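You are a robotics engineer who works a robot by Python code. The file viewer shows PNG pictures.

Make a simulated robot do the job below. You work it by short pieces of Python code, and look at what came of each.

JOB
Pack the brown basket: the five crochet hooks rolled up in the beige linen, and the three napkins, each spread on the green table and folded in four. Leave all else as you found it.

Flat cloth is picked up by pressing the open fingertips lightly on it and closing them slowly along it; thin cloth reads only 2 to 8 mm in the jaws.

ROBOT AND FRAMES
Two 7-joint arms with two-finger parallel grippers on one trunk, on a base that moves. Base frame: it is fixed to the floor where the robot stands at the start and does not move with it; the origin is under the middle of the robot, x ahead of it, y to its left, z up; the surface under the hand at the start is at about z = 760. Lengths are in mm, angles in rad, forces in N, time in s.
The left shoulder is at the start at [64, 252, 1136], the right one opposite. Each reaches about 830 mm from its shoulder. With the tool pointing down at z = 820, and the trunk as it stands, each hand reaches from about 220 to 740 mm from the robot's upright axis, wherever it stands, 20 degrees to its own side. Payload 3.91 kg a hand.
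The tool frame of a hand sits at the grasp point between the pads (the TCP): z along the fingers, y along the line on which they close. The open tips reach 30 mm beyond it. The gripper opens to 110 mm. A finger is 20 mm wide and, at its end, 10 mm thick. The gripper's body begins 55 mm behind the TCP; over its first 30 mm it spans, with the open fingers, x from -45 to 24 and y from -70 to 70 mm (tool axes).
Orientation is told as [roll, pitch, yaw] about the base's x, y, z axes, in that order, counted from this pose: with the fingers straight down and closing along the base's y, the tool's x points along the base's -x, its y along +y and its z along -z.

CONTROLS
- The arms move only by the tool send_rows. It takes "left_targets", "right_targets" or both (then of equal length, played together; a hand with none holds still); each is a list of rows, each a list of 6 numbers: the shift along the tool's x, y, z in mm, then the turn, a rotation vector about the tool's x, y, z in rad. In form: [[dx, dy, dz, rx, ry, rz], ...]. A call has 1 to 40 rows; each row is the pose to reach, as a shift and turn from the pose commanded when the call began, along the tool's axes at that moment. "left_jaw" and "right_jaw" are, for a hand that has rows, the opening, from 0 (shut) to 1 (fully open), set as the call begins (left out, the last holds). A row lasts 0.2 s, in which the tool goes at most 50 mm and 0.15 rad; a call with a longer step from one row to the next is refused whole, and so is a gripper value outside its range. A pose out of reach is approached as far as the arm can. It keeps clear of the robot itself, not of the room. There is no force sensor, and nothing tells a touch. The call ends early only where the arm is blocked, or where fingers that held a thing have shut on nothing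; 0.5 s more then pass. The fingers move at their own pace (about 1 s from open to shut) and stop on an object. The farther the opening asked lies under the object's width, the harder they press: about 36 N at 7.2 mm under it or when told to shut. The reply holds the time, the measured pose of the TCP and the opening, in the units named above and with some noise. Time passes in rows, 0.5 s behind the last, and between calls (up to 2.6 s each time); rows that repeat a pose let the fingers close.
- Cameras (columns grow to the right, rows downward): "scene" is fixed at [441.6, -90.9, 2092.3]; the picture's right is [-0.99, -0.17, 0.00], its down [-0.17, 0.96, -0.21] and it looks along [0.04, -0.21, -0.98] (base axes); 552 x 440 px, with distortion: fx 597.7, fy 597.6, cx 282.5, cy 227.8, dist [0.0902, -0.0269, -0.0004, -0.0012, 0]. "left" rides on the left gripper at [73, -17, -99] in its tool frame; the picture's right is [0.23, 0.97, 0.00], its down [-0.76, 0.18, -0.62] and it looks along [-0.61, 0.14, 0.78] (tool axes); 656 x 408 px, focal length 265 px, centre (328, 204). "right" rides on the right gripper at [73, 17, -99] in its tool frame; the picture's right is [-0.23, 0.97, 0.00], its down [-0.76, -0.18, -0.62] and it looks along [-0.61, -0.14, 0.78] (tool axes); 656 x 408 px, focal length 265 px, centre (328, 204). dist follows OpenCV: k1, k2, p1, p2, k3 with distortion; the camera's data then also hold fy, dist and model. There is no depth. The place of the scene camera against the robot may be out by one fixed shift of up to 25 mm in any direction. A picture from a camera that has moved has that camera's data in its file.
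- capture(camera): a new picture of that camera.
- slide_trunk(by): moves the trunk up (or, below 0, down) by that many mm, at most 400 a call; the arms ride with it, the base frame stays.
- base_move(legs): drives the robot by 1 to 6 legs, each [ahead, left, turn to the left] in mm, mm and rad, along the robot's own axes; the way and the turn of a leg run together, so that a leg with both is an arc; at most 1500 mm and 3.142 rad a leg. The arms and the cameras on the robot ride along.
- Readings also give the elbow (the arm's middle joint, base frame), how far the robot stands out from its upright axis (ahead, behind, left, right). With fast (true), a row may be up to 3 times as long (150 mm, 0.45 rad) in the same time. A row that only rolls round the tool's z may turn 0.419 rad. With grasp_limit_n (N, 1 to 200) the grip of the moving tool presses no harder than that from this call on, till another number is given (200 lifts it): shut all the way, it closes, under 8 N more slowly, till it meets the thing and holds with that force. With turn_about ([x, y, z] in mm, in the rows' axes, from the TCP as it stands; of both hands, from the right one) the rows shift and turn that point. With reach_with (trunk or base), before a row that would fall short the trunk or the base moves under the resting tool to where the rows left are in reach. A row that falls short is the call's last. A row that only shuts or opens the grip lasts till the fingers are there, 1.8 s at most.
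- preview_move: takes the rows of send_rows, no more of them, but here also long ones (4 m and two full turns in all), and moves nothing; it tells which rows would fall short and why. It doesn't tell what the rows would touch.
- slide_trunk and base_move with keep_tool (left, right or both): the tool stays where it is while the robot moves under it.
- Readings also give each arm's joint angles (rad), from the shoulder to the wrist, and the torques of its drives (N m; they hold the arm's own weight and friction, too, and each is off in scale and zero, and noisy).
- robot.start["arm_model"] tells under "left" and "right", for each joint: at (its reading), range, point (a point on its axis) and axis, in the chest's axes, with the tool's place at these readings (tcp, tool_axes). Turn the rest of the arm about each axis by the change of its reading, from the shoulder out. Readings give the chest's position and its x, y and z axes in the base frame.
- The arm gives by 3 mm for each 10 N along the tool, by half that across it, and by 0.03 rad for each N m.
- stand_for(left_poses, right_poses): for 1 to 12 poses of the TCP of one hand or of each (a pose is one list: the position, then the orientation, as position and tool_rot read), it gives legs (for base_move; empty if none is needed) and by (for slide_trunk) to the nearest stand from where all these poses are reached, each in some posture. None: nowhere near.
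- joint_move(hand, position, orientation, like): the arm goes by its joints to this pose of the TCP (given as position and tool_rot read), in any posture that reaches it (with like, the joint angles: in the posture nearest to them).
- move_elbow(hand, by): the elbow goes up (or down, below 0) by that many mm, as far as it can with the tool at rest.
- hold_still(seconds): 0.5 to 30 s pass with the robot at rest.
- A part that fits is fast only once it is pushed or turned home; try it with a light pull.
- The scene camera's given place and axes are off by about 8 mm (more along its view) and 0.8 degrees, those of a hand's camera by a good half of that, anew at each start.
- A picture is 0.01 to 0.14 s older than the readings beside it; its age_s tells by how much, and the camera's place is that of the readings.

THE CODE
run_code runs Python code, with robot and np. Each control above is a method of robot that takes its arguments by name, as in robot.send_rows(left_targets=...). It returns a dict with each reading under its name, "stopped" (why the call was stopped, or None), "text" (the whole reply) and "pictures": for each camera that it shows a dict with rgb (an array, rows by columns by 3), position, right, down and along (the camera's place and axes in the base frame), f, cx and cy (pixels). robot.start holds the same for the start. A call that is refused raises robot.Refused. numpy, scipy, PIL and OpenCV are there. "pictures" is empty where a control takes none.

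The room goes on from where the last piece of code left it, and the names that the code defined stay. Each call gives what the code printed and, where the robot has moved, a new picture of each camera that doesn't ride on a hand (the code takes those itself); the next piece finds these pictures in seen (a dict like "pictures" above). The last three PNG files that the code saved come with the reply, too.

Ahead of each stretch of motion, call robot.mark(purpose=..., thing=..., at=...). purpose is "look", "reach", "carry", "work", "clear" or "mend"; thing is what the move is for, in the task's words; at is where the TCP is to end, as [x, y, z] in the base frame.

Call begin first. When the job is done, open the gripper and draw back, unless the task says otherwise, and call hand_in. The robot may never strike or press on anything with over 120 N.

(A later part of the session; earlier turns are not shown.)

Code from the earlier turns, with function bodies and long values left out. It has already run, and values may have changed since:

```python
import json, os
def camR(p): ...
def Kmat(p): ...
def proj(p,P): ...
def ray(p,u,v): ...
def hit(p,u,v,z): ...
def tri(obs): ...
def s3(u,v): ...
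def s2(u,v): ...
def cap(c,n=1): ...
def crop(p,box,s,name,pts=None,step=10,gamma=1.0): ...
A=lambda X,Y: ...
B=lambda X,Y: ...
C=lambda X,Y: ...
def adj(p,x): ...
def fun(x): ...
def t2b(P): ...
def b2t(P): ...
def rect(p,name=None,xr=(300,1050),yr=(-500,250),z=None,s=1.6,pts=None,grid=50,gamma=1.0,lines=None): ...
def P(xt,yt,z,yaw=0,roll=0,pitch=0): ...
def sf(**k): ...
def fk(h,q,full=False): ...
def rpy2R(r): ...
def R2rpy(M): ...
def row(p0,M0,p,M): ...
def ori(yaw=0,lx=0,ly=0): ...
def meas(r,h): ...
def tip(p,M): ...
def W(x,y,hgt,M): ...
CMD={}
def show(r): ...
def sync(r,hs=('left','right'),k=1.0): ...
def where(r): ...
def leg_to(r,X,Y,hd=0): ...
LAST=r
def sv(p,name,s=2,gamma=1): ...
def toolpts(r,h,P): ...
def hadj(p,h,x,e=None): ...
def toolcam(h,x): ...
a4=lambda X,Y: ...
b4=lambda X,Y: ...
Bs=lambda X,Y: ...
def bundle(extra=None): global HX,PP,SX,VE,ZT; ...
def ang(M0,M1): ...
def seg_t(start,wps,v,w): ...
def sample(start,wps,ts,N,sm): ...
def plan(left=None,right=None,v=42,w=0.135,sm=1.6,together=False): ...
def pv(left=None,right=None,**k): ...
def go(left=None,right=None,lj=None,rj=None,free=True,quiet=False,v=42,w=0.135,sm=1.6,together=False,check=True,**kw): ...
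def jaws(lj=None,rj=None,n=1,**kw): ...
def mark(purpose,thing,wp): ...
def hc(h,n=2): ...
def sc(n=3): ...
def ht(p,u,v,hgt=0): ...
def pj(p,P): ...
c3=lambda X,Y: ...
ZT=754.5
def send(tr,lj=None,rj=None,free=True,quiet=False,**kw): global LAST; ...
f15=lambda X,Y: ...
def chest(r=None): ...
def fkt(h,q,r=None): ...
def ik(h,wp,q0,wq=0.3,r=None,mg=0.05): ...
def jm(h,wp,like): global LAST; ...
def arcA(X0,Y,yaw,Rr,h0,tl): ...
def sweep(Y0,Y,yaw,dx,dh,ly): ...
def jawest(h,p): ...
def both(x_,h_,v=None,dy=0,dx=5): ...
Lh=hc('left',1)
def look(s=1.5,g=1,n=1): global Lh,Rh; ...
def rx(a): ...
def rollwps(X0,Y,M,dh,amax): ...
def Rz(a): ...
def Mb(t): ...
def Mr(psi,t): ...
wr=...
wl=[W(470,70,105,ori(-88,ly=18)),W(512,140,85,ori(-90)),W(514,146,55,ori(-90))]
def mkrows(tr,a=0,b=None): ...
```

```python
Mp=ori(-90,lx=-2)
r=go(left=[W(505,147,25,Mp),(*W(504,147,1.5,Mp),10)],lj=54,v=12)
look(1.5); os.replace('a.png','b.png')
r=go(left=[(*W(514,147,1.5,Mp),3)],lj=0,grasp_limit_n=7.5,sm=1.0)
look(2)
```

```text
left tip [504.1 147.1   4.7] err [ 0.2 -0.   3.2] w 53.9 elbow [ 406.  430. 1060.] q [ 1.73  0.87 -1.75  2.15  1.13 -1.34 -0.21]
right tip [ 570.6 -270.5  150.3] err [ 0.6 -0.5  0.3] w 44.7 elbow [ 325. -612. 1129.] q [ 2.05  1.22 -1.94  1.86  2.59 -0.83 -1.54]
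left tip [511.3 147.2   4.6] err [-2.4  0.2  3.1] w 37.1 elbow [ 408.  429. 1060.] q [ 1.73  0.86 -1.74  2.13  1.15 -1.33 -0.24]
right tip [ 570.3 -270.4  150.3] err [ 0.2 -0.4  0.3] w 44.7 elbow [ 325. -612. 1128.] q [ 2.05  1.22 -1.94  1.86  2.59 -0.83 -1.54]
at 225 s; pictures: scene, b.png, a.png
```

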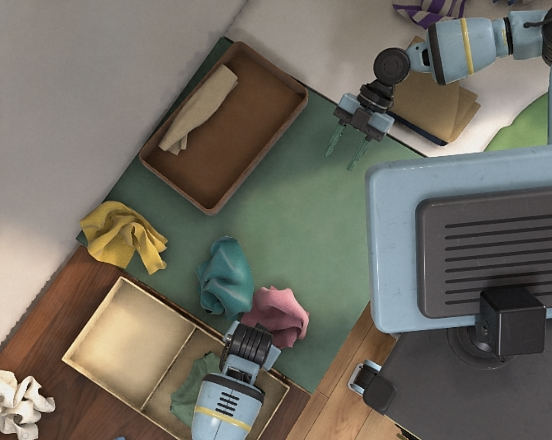

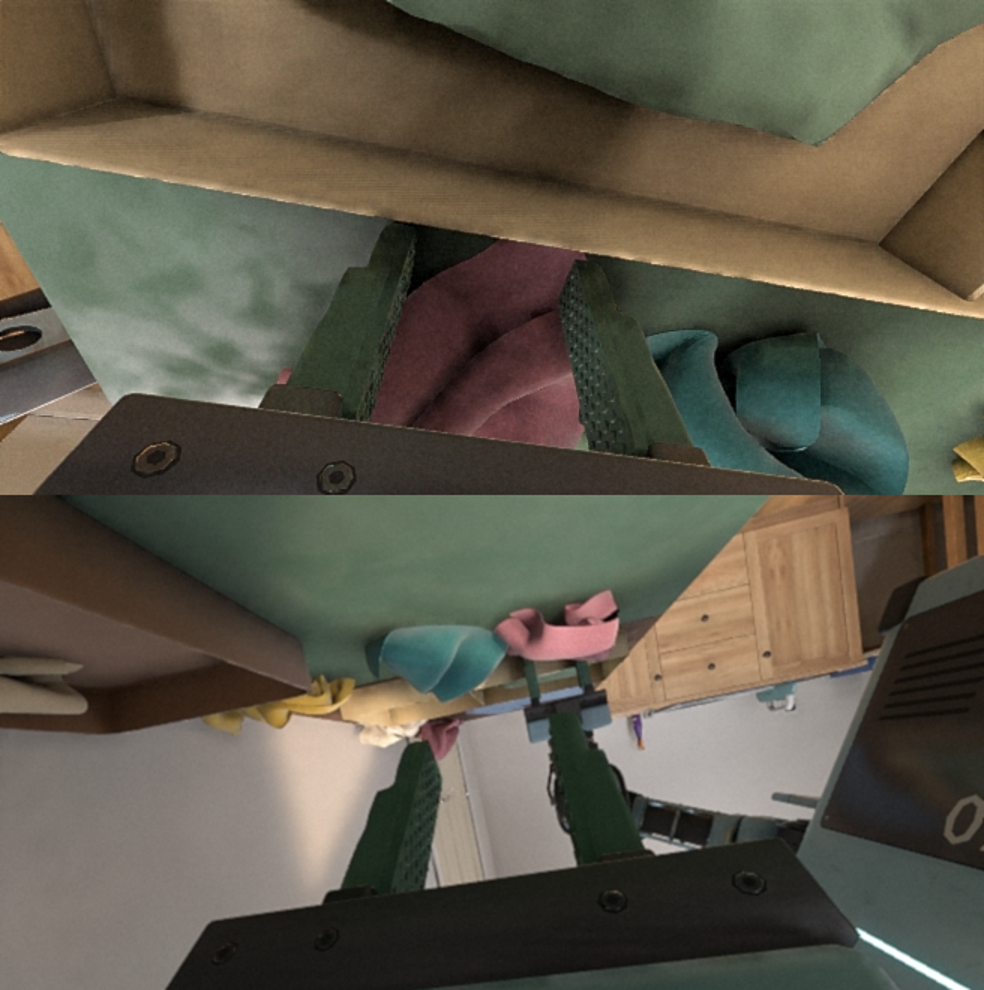

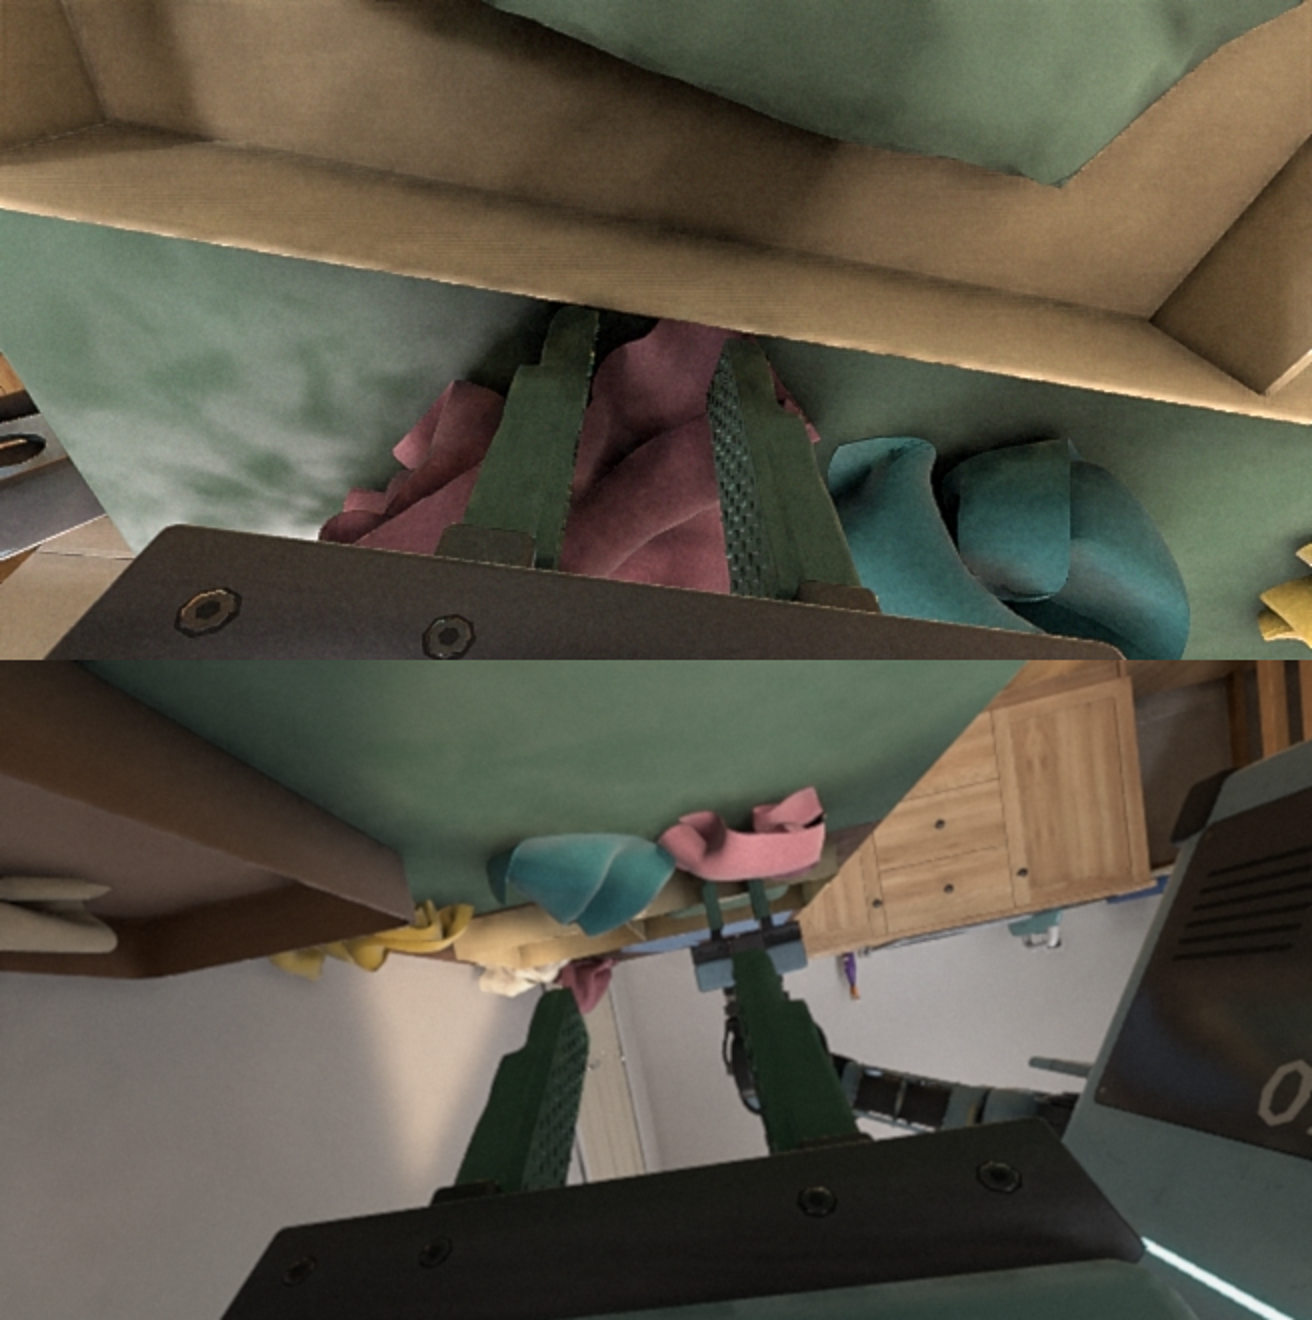

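```python
r=jaws(lj=0,grasp_limit_n=25)
look(2)
```

```text
left tip [515.3 147.    4.5] err [ 1.1 -0.   3. ] w 5.5 elbow [ 408.  427. 1060.] q [ 1.73  0.86 -1.74  2.13  1.13 -1.33 -0.23]
right tip [ 570.7 -270.6  150. ] err [ 0.7 -0.5  0. ] w 44.7 elbow [ 325. -612. 1129.] q [ 2.05  1.22 -1.94  1.86  2.59 -0.83 -1.54]
at 226 s; pictures: scene, a.png
```

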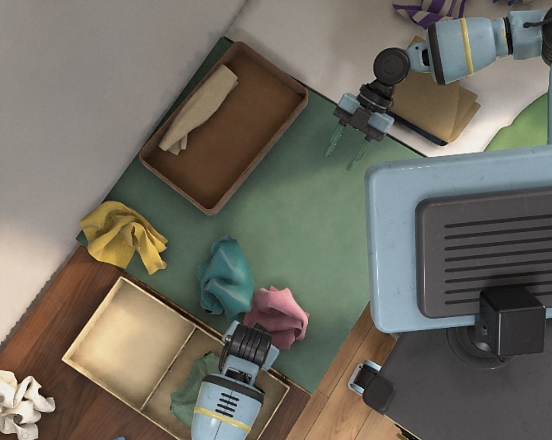

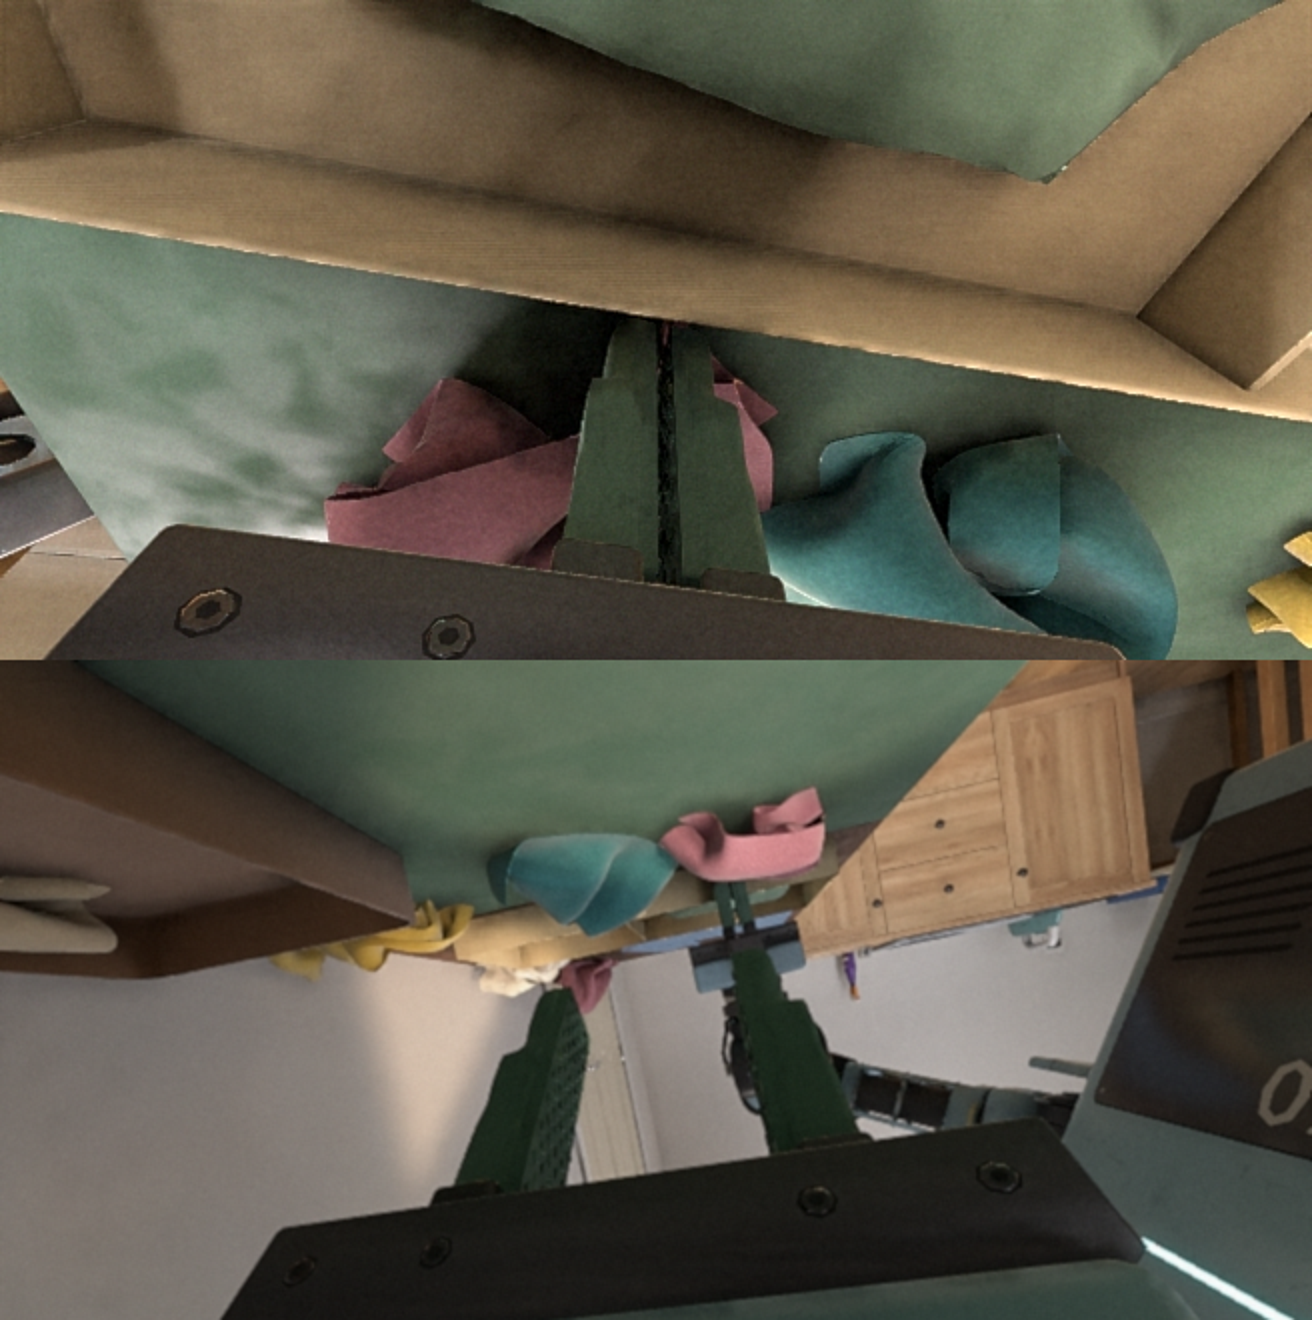

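```python
wl=[(*W(513,135,60,ori(-90)),25),W(510,90,220,ori(-90,ly=8)),W(560,-30,335,ori(-90,ly=20))]
mark('carry','pink napkin',W(560,-95,335,ori(-90,ly=20)))
r=go(left=wl)
def drive(X,Y,hd=0,**k):
    global LAST
    r0=LAST; lg=leg_to(LAST,X,Y,hd)
    if abs(lg[2])<0.01: lg[2]=0.
    r=robot.base_move(legs=[lg],**k); LAST=r
    if r['stopped']: print('STOPPED',r['stopped'])
    sync(r); where(r); show(r); return r
r=drive(118,-120)
look(2,n=2)
Sx=sc(2); sv(Sx,'b.png',2.5)
```

```text
left tip [559.7 -30.2 335.7] err [-0.4 -0.1  0.7] w 2.1 elbow [ 482.  329. 1199.] q [ 2.22  0.5  -1.3   1.84  1.89 -1.52 -0.16]
right tip [ 570.7 -270.2  150.1] err [ 0.7 -0.2  0.1] w 44.7 elbow [ 326. -612. 1127.] q [ 2.06  1.22 -1.94  1.87  2.58 -0.83 -1.54]
base [ 118.66 -120.21] heading 0.3 chest [ 163.26 -122.83 1144.5 ] out [500.0, 290.0, 450.0, 630.0]
left tip [557.4 -95.2 335. ] err [0. 0. 0.] w 2.1 elbow [ 480.  264. 1199.] q [ 2.22  0.5  -1.3   1.84  1.89 -1.52 -0.16]
right tip [ 568.3 -335.4  149.8] err [0. 0. 0.] w 44.7 elbow [ 323. -676. 1127.] q [ 2.06  1.22 -1.94  1.87  2.58 -0.83 -1.54]
at 235 s; pictures: scene, a.png, b.png
```

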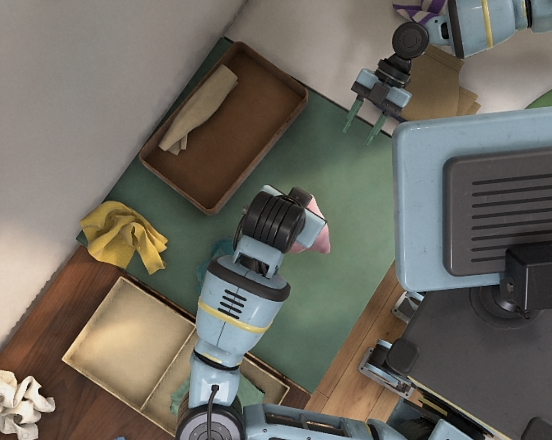

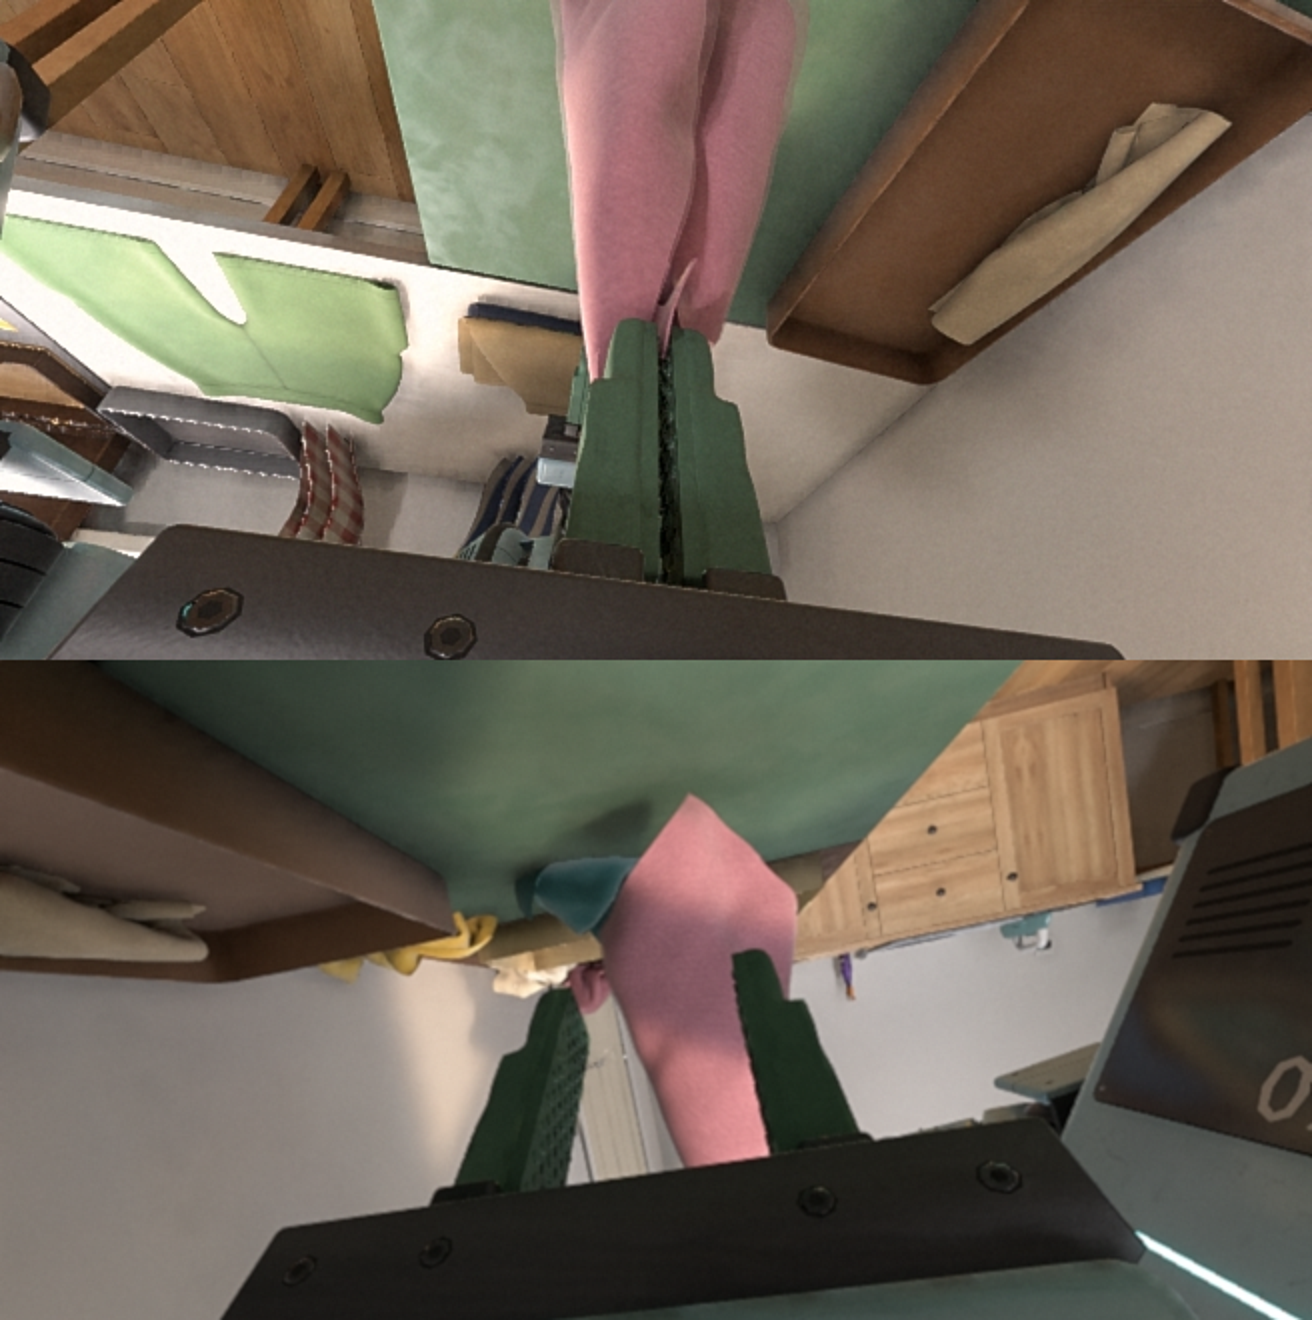

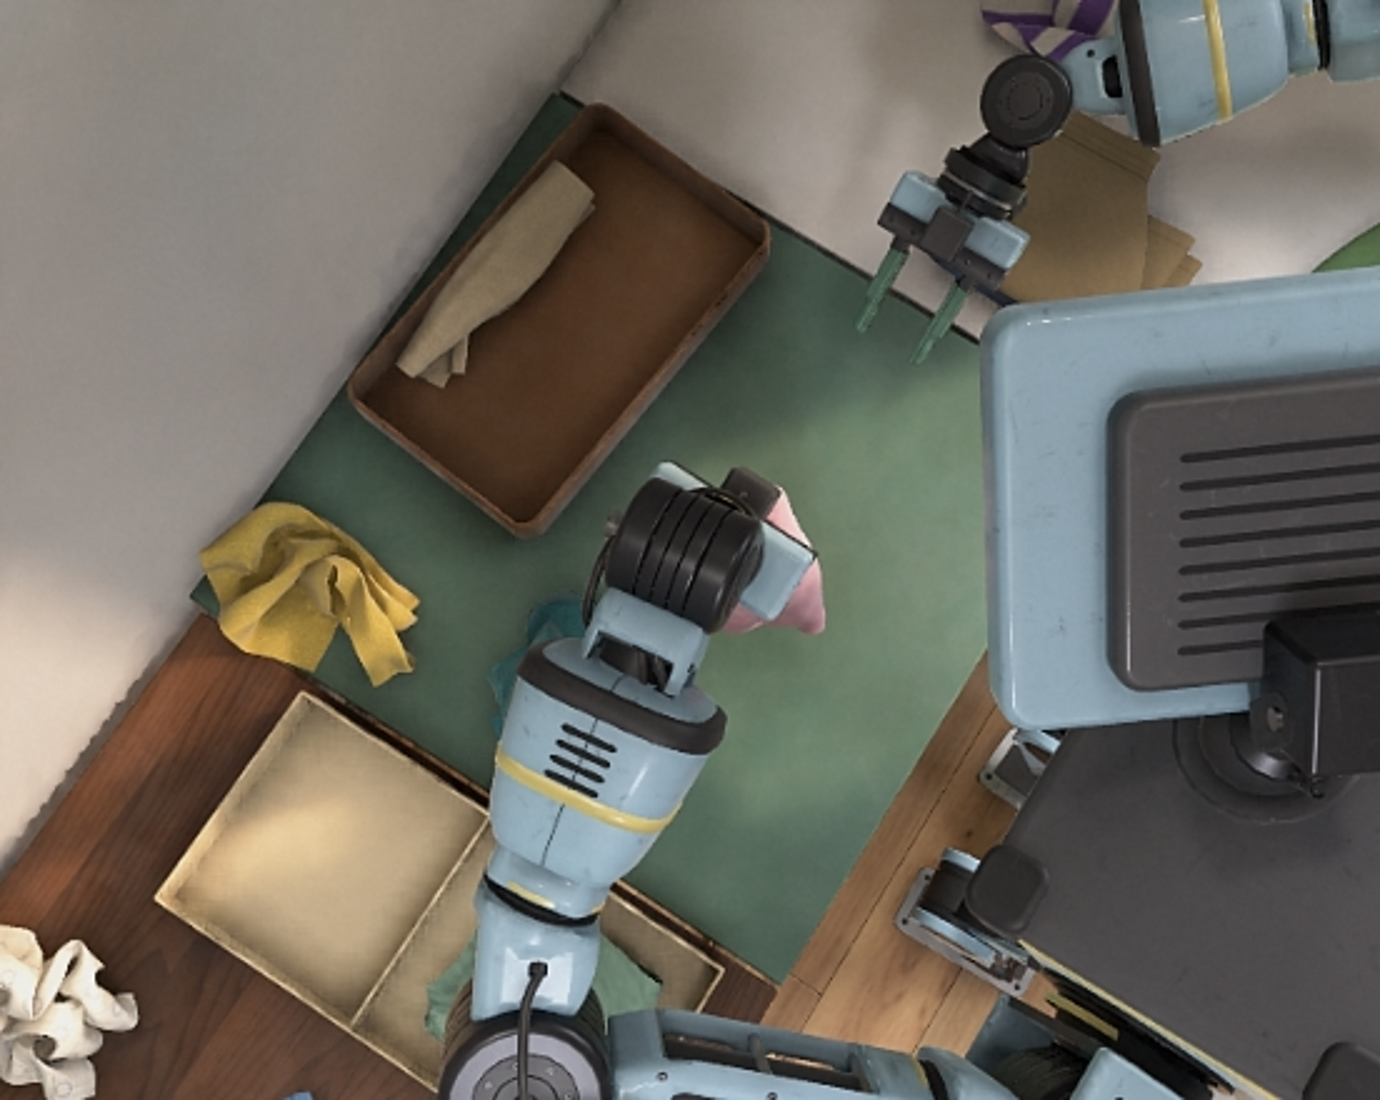

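```python
wl=[W(560,-95,335,ori(-10,ly=18)),W(565,-95,335,ori(70,ly=15))]
mark('work','pink napkin',wl[-1])
r=go(left=wl)
Lh=hc('left',1);Rh=hc('right',1);Sx=sc(1)
Lh=hc('left',1);Rh=hc('right',1);Sx=sc(1)
sv(Lh,'a.png',1.6);sv(Rh,'b.png',2)
```

```text
left tip [564.7 -94.7 334.6] err [-0.3  0.4 -0.4] w 2.0 elbow [ 459.  252. 1272.] q [ 2.5   0.46 -1.63  1.78  2.07 -1.37  2.52]
right tip [ 568.2 -335.   150. ] err [-0.1  0.4  0.2] w 44.7 elbow [ 323. -676. 1127.] q [ 2.06  1.22 -1.94  1.87  2.58 -0.83 -1.54]
at 245 s; pictures: scene, a.png, b.png
```

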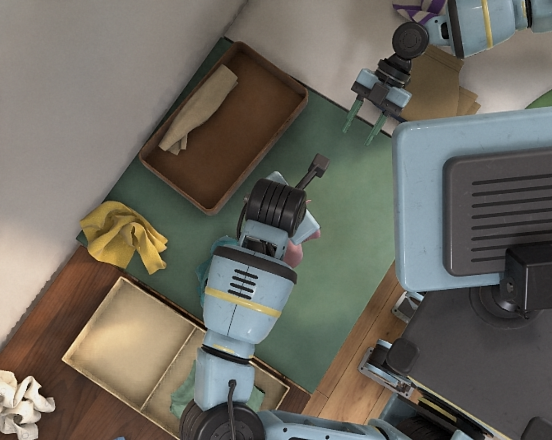

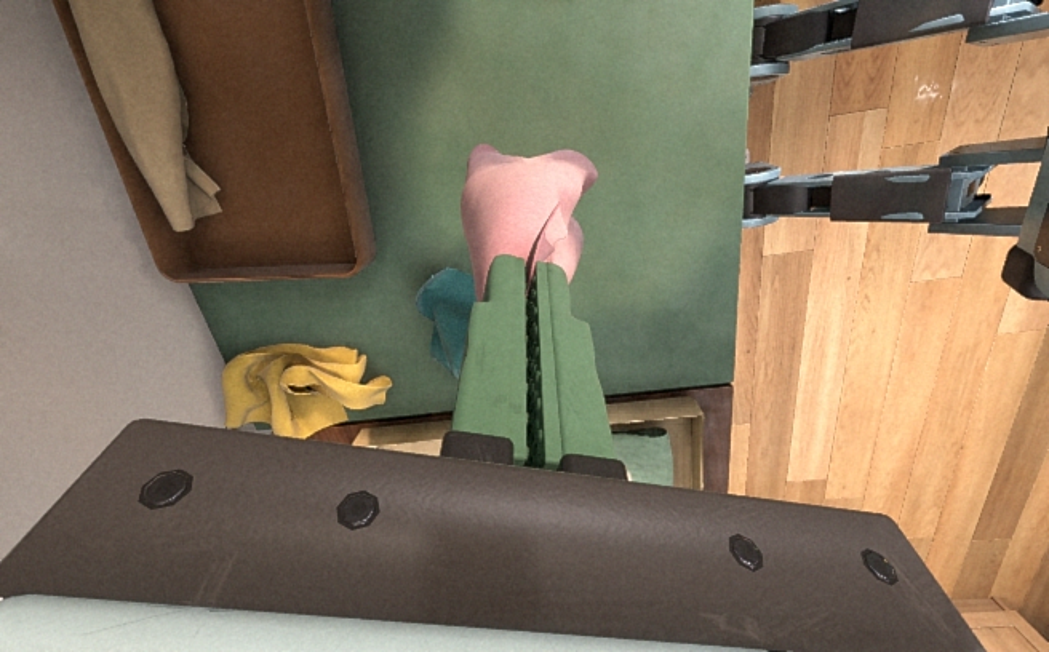

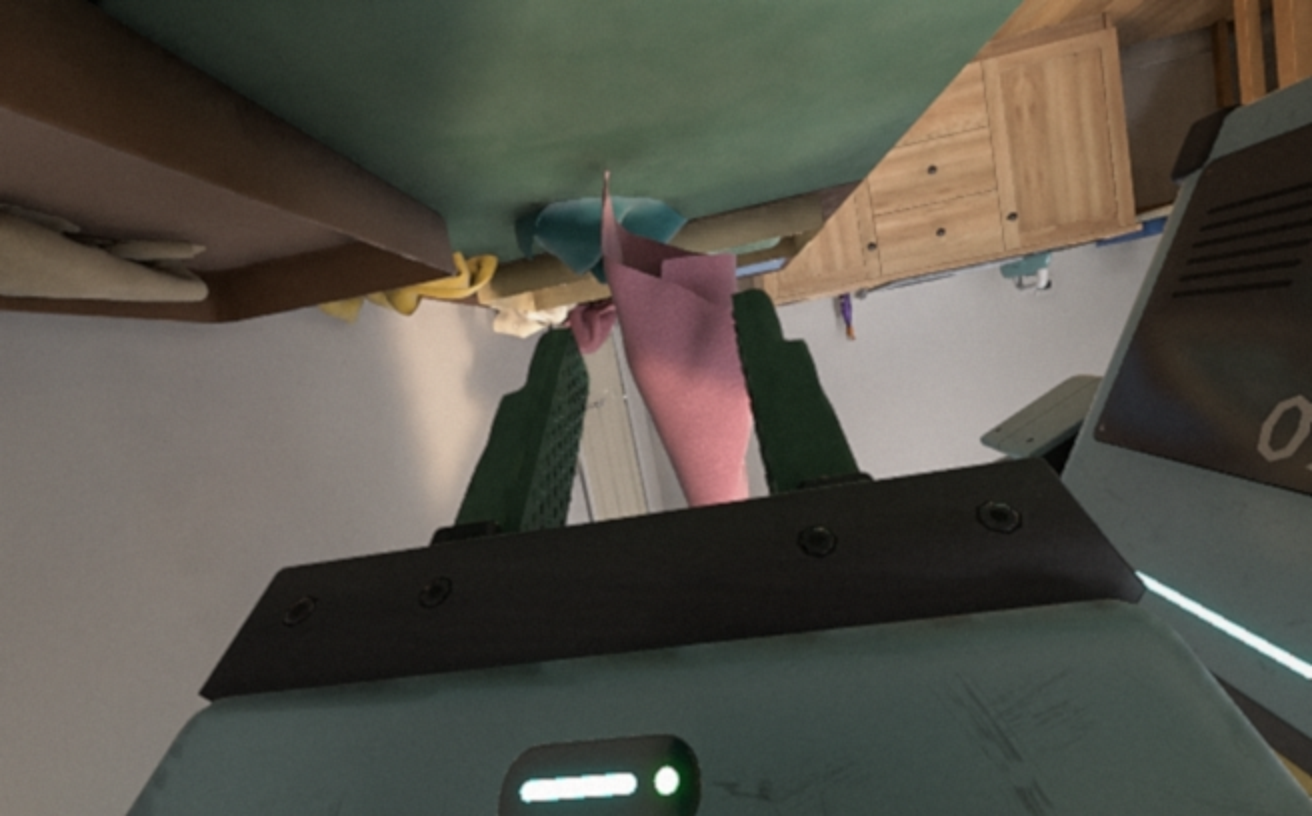

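```python
Lh=hc('left',3);Rh=hc('right',4);Sx=sc(4)
crop(Lh,(270,70,400,200),7,'a.png',gamma=.9);crop(Rh,(270,70,410,260),6,'b.png',gamma=.7);crop(Sx,(270,190,350,280),10,'c.png')
print(b2t(Rh['position'])-[0,0,ZT],b2t(Lh['position'])-[0,0,ZT])
```

```text
[ 550.78 -487.53  155.71] [ 553.91 -136.46  468.25]
at 246 s; pictures: a.png, b.png, c.png
```

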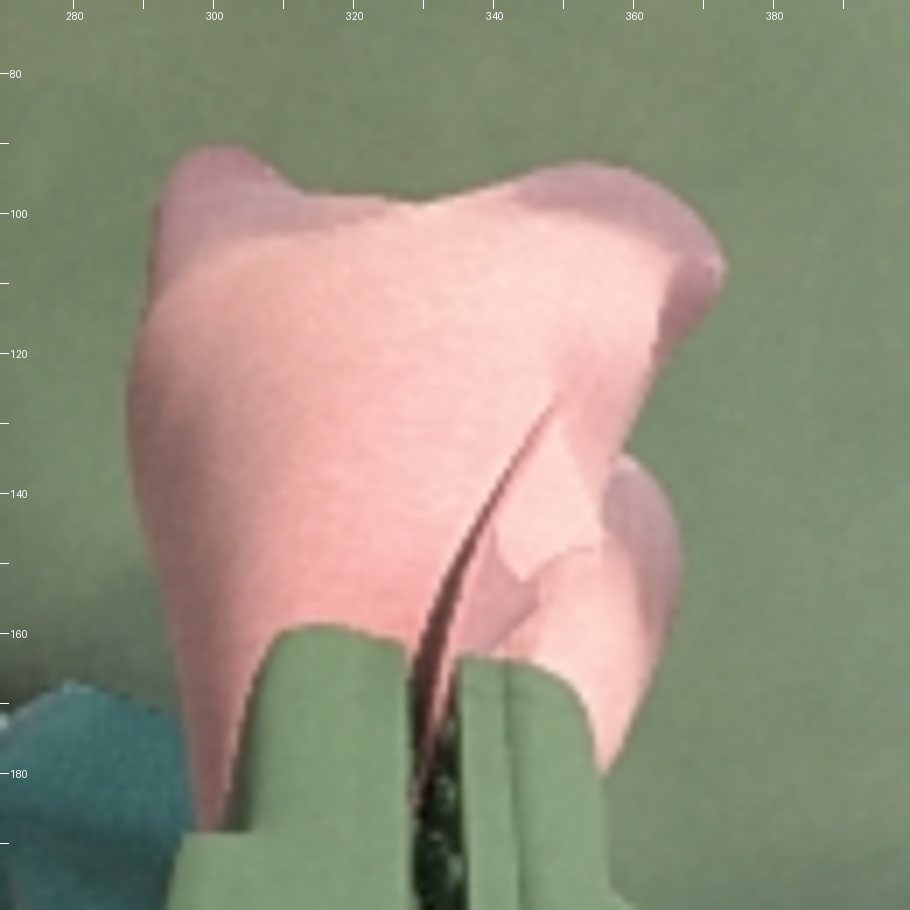

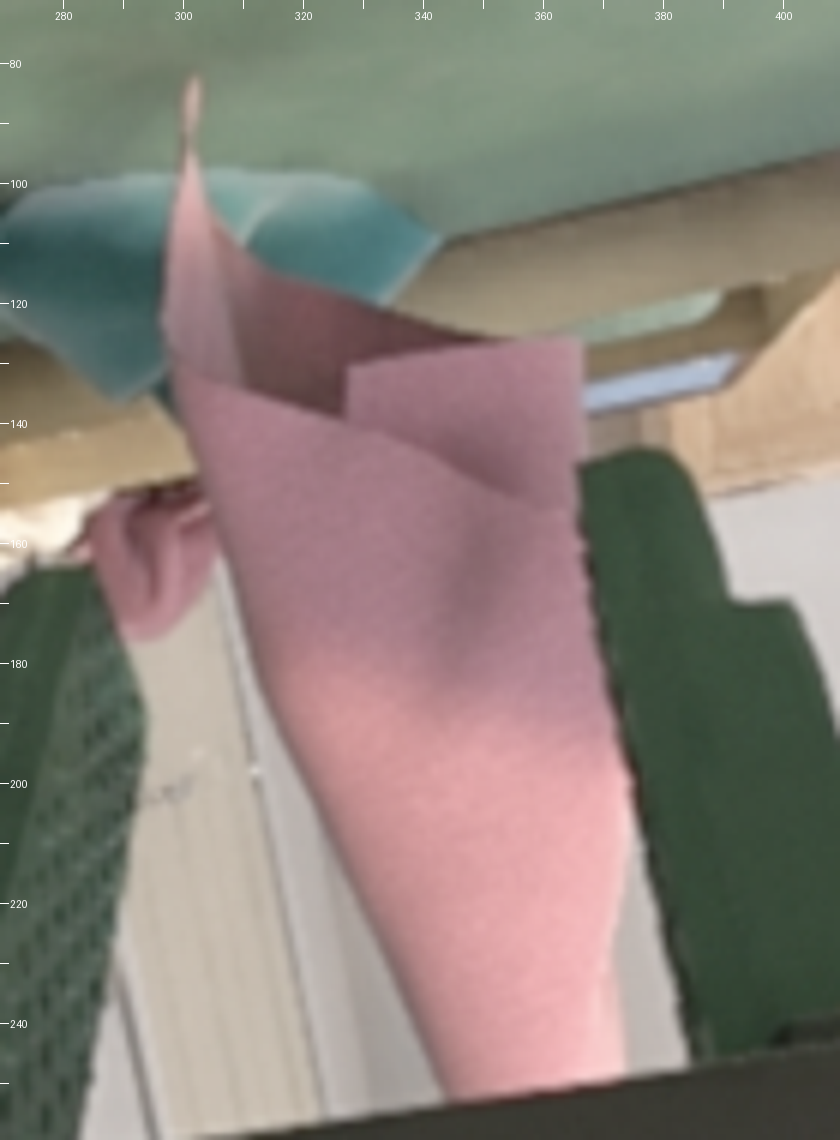

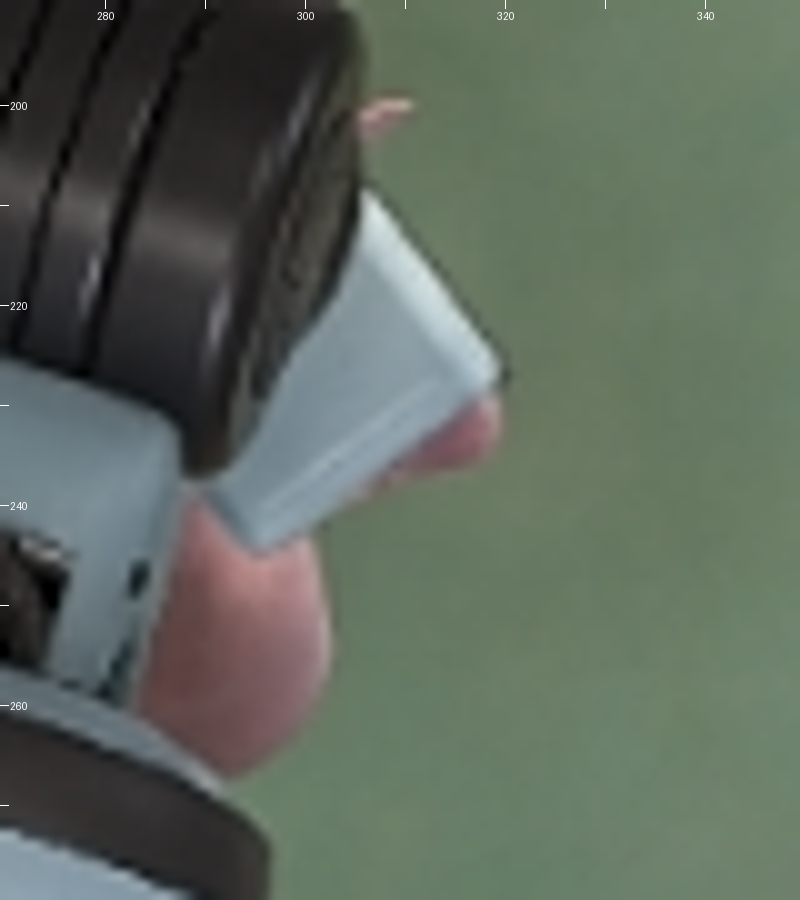

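```python
wl=[W(490,-190,335,ori(85,ly=15)),W(470,-215,305,ori(90,ly=15)),W(560,-170,150,ori(88,ly=12)),W(670,-110,45,ori(85,ly=10)),W(700,-92,25,ori(85,ly=10))]
wr=[W(575,-370,160,ori(90,ly=-50)),W(575,-375,165,ori(90,ly=-40)),W(570,-375,165,ori(90,ly=-30)),W(560,-365,165,ori(90,ly=-20)),W(560,-360,165,ori(90,ly=-18))]
mark('work','pink napkin',wl[-1])
r=go(left=wl,right=wr,v=32,together=True)
look(1.6)
Sx=sc(2); rect(Sx,'b.png',xr=(340,760),yr=(-430,60),z=ZT+10,s=2.6,grid=20,gamma=.8);
```

```text
left tip [700.4 -91.5  25.7] err [0.5 0.5 0.7] w 2.0 elbow [ 514.  146. 1141.] q [ 2.11  0.12 -2.2   1.16  2.06 -0.91  2.32]
right tip [ 560.1 -359.4  164.8] err [-0.   0.7 -0.2] w 44.7 elbow [ 358. -651. 1197.] q [ 2.45  1.06 -2.1   2.06  1.88 -1.09 -0.7 ]
at 250 s; pictures: scene, a.png, b.png
```

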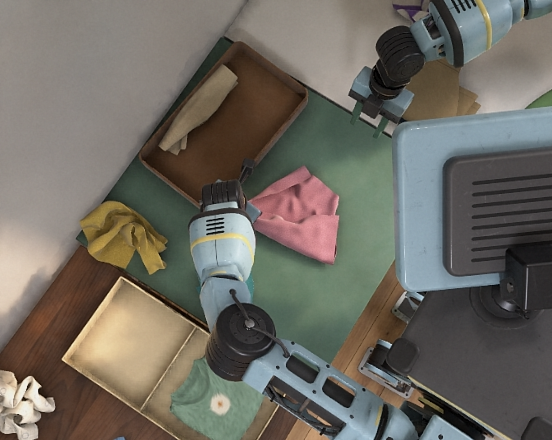

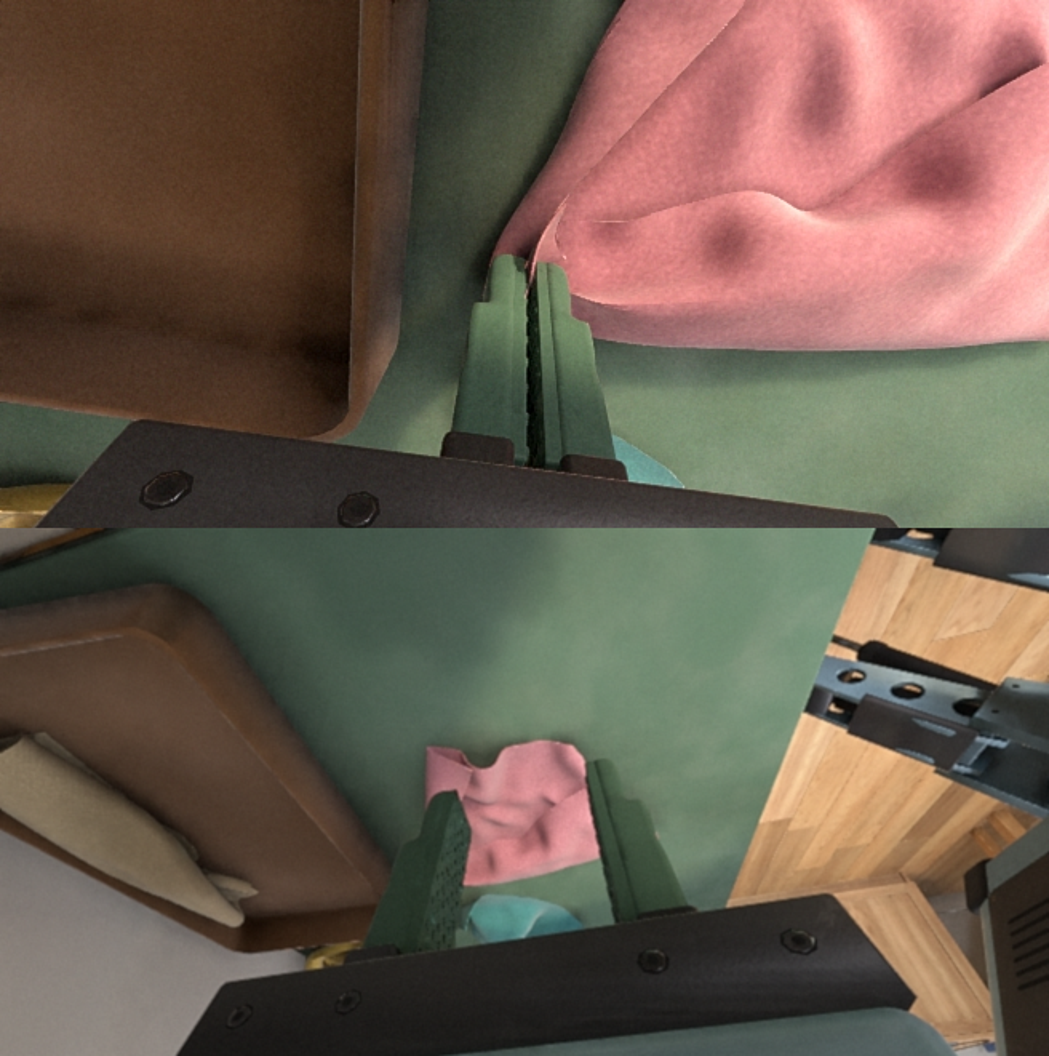

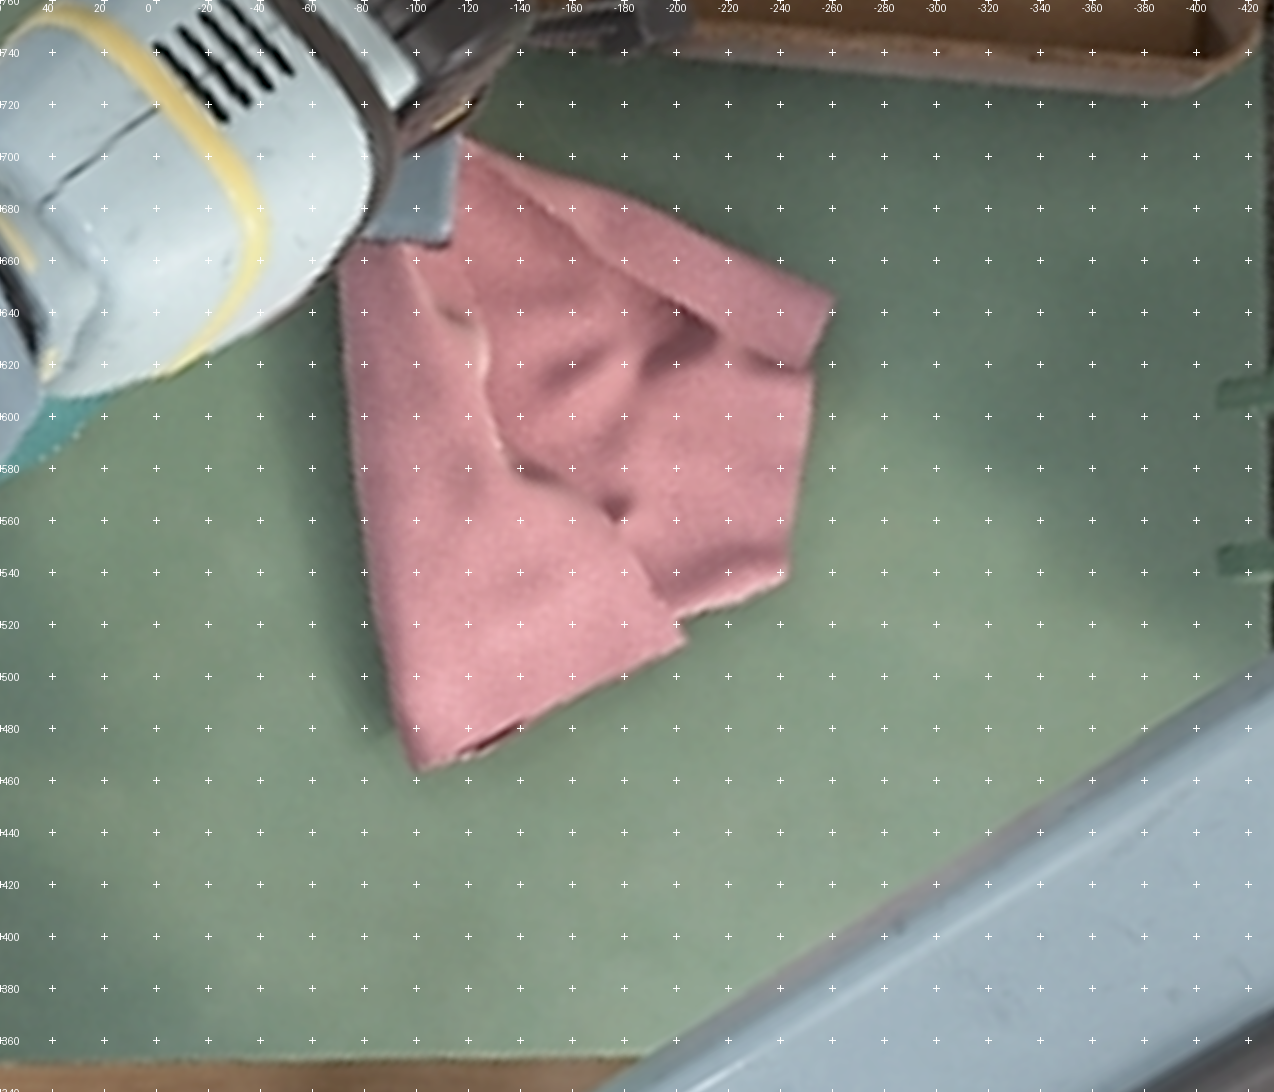

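```python
def scoop(head,t,flip=False):
    """fingers point along table heading `head` (deg), leaning t deg from upright; jaws close in that upright plane"""
    return Rz(head-90)@ori(180 if flip else 0,ly=-t)
Ms=scoop(73,52)
wr=[W(520,-310,110,ori(40,ly=-35)),W(500,-248,42,Ms)]
mark('reach','pink napkin',W(517,-190,18,Ms))
r=go(right=wr,rj=30)
look(2,n=2)
```

```text
left tip [700.1 -91.7  25.4] err [0.1 0.3 0.4] w 2.0 elbow [ 514.  145. 1142.] q [ 2.11  0.12 -2.2   1.16  2.05 -0.91  2.33]
right tip [ 500.1 -248.4   42.1] err [ 0.1 -0.4  0.1] w 29.7 elbow [ 337. -663. 1075.] q [ 1.74  1.13 -1.97  2.22  1.13 -0.23  1.44]
at 254 s; pictures: scene, a.png
```

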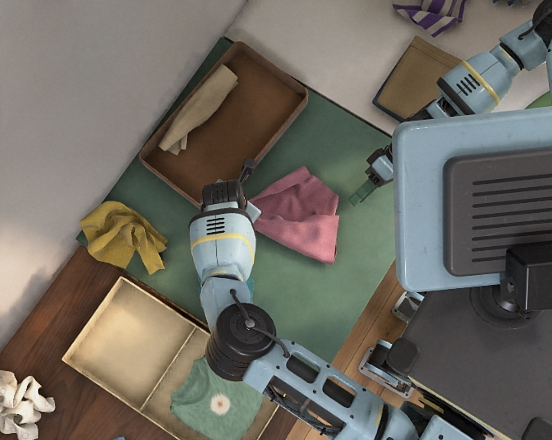

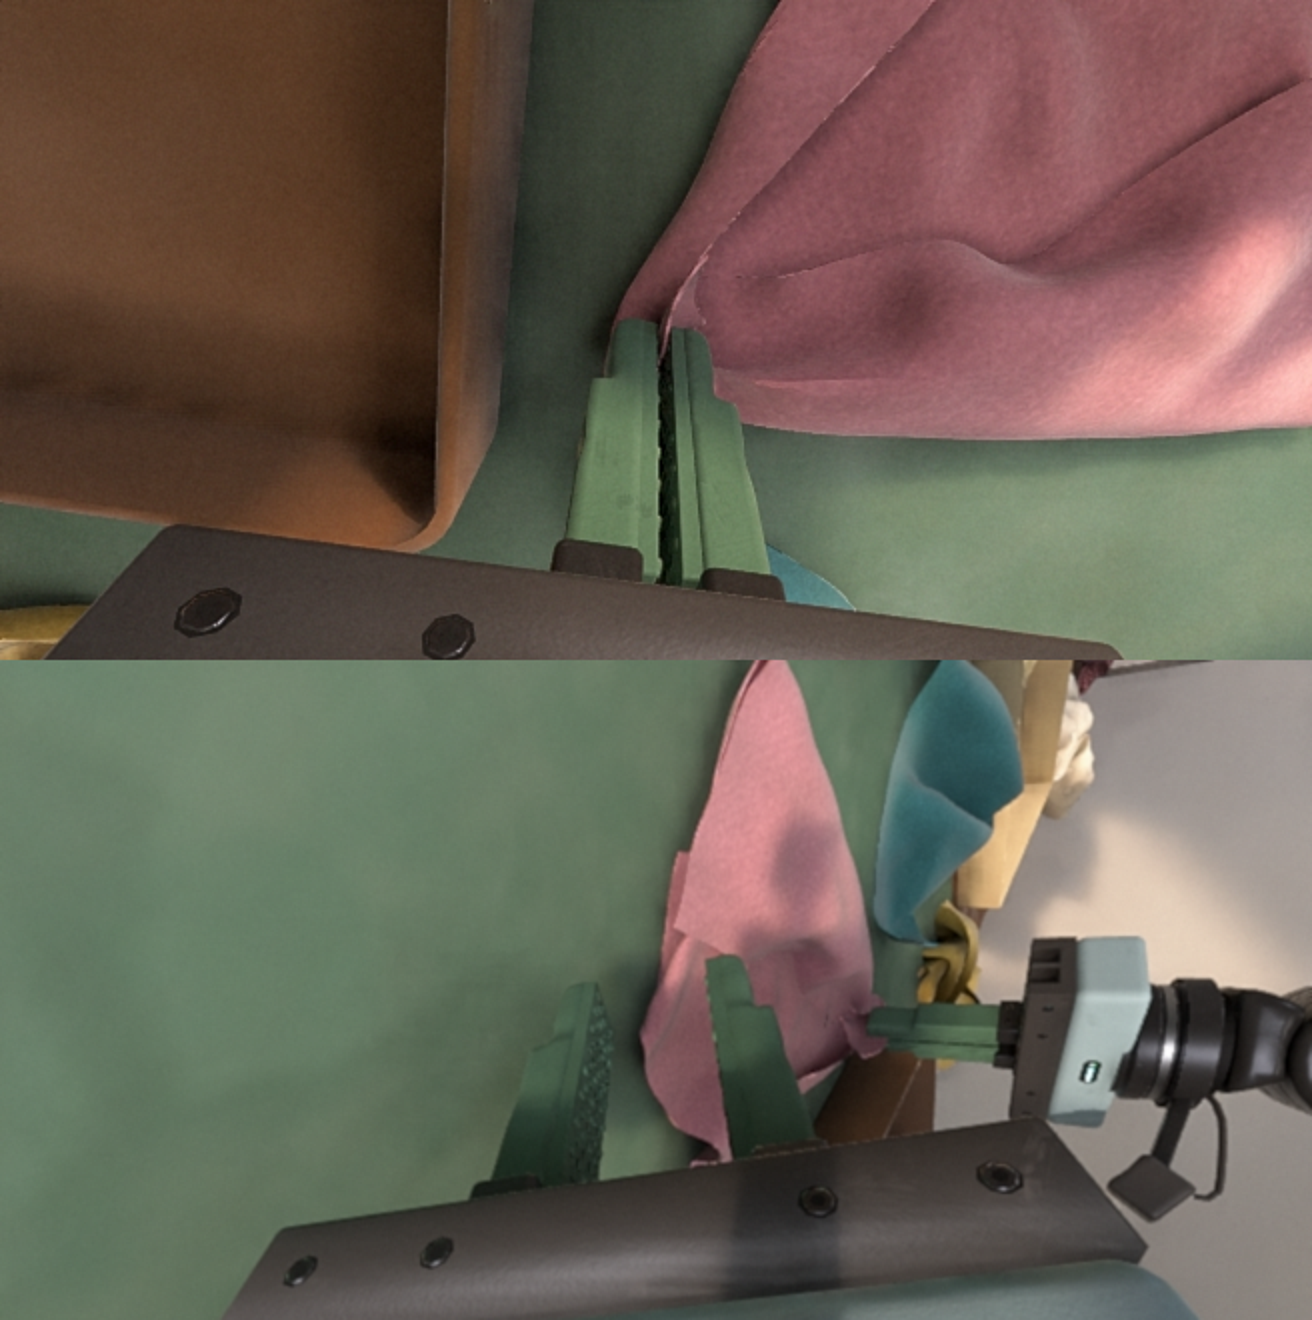

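```python
import inspect
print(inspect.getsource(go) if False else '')
look(1.6,0.8,2)
S=sc(2)
rect(S,'b.png',xr=(380,1000),yr=(-440,200),z=ZT+5,s=1.6,grid=50,gamma=0.8)
print(CMD)
```

```text
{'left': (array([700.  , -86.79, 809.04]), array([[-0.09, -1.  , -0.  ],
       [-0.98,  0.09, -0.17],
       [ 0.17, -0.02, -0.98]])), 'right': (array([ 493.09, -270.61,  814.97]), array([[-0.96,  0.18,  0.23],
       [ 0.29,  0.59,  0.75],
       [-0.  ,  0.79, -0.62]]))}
at 254 s; pictures: a.png, b.png
```

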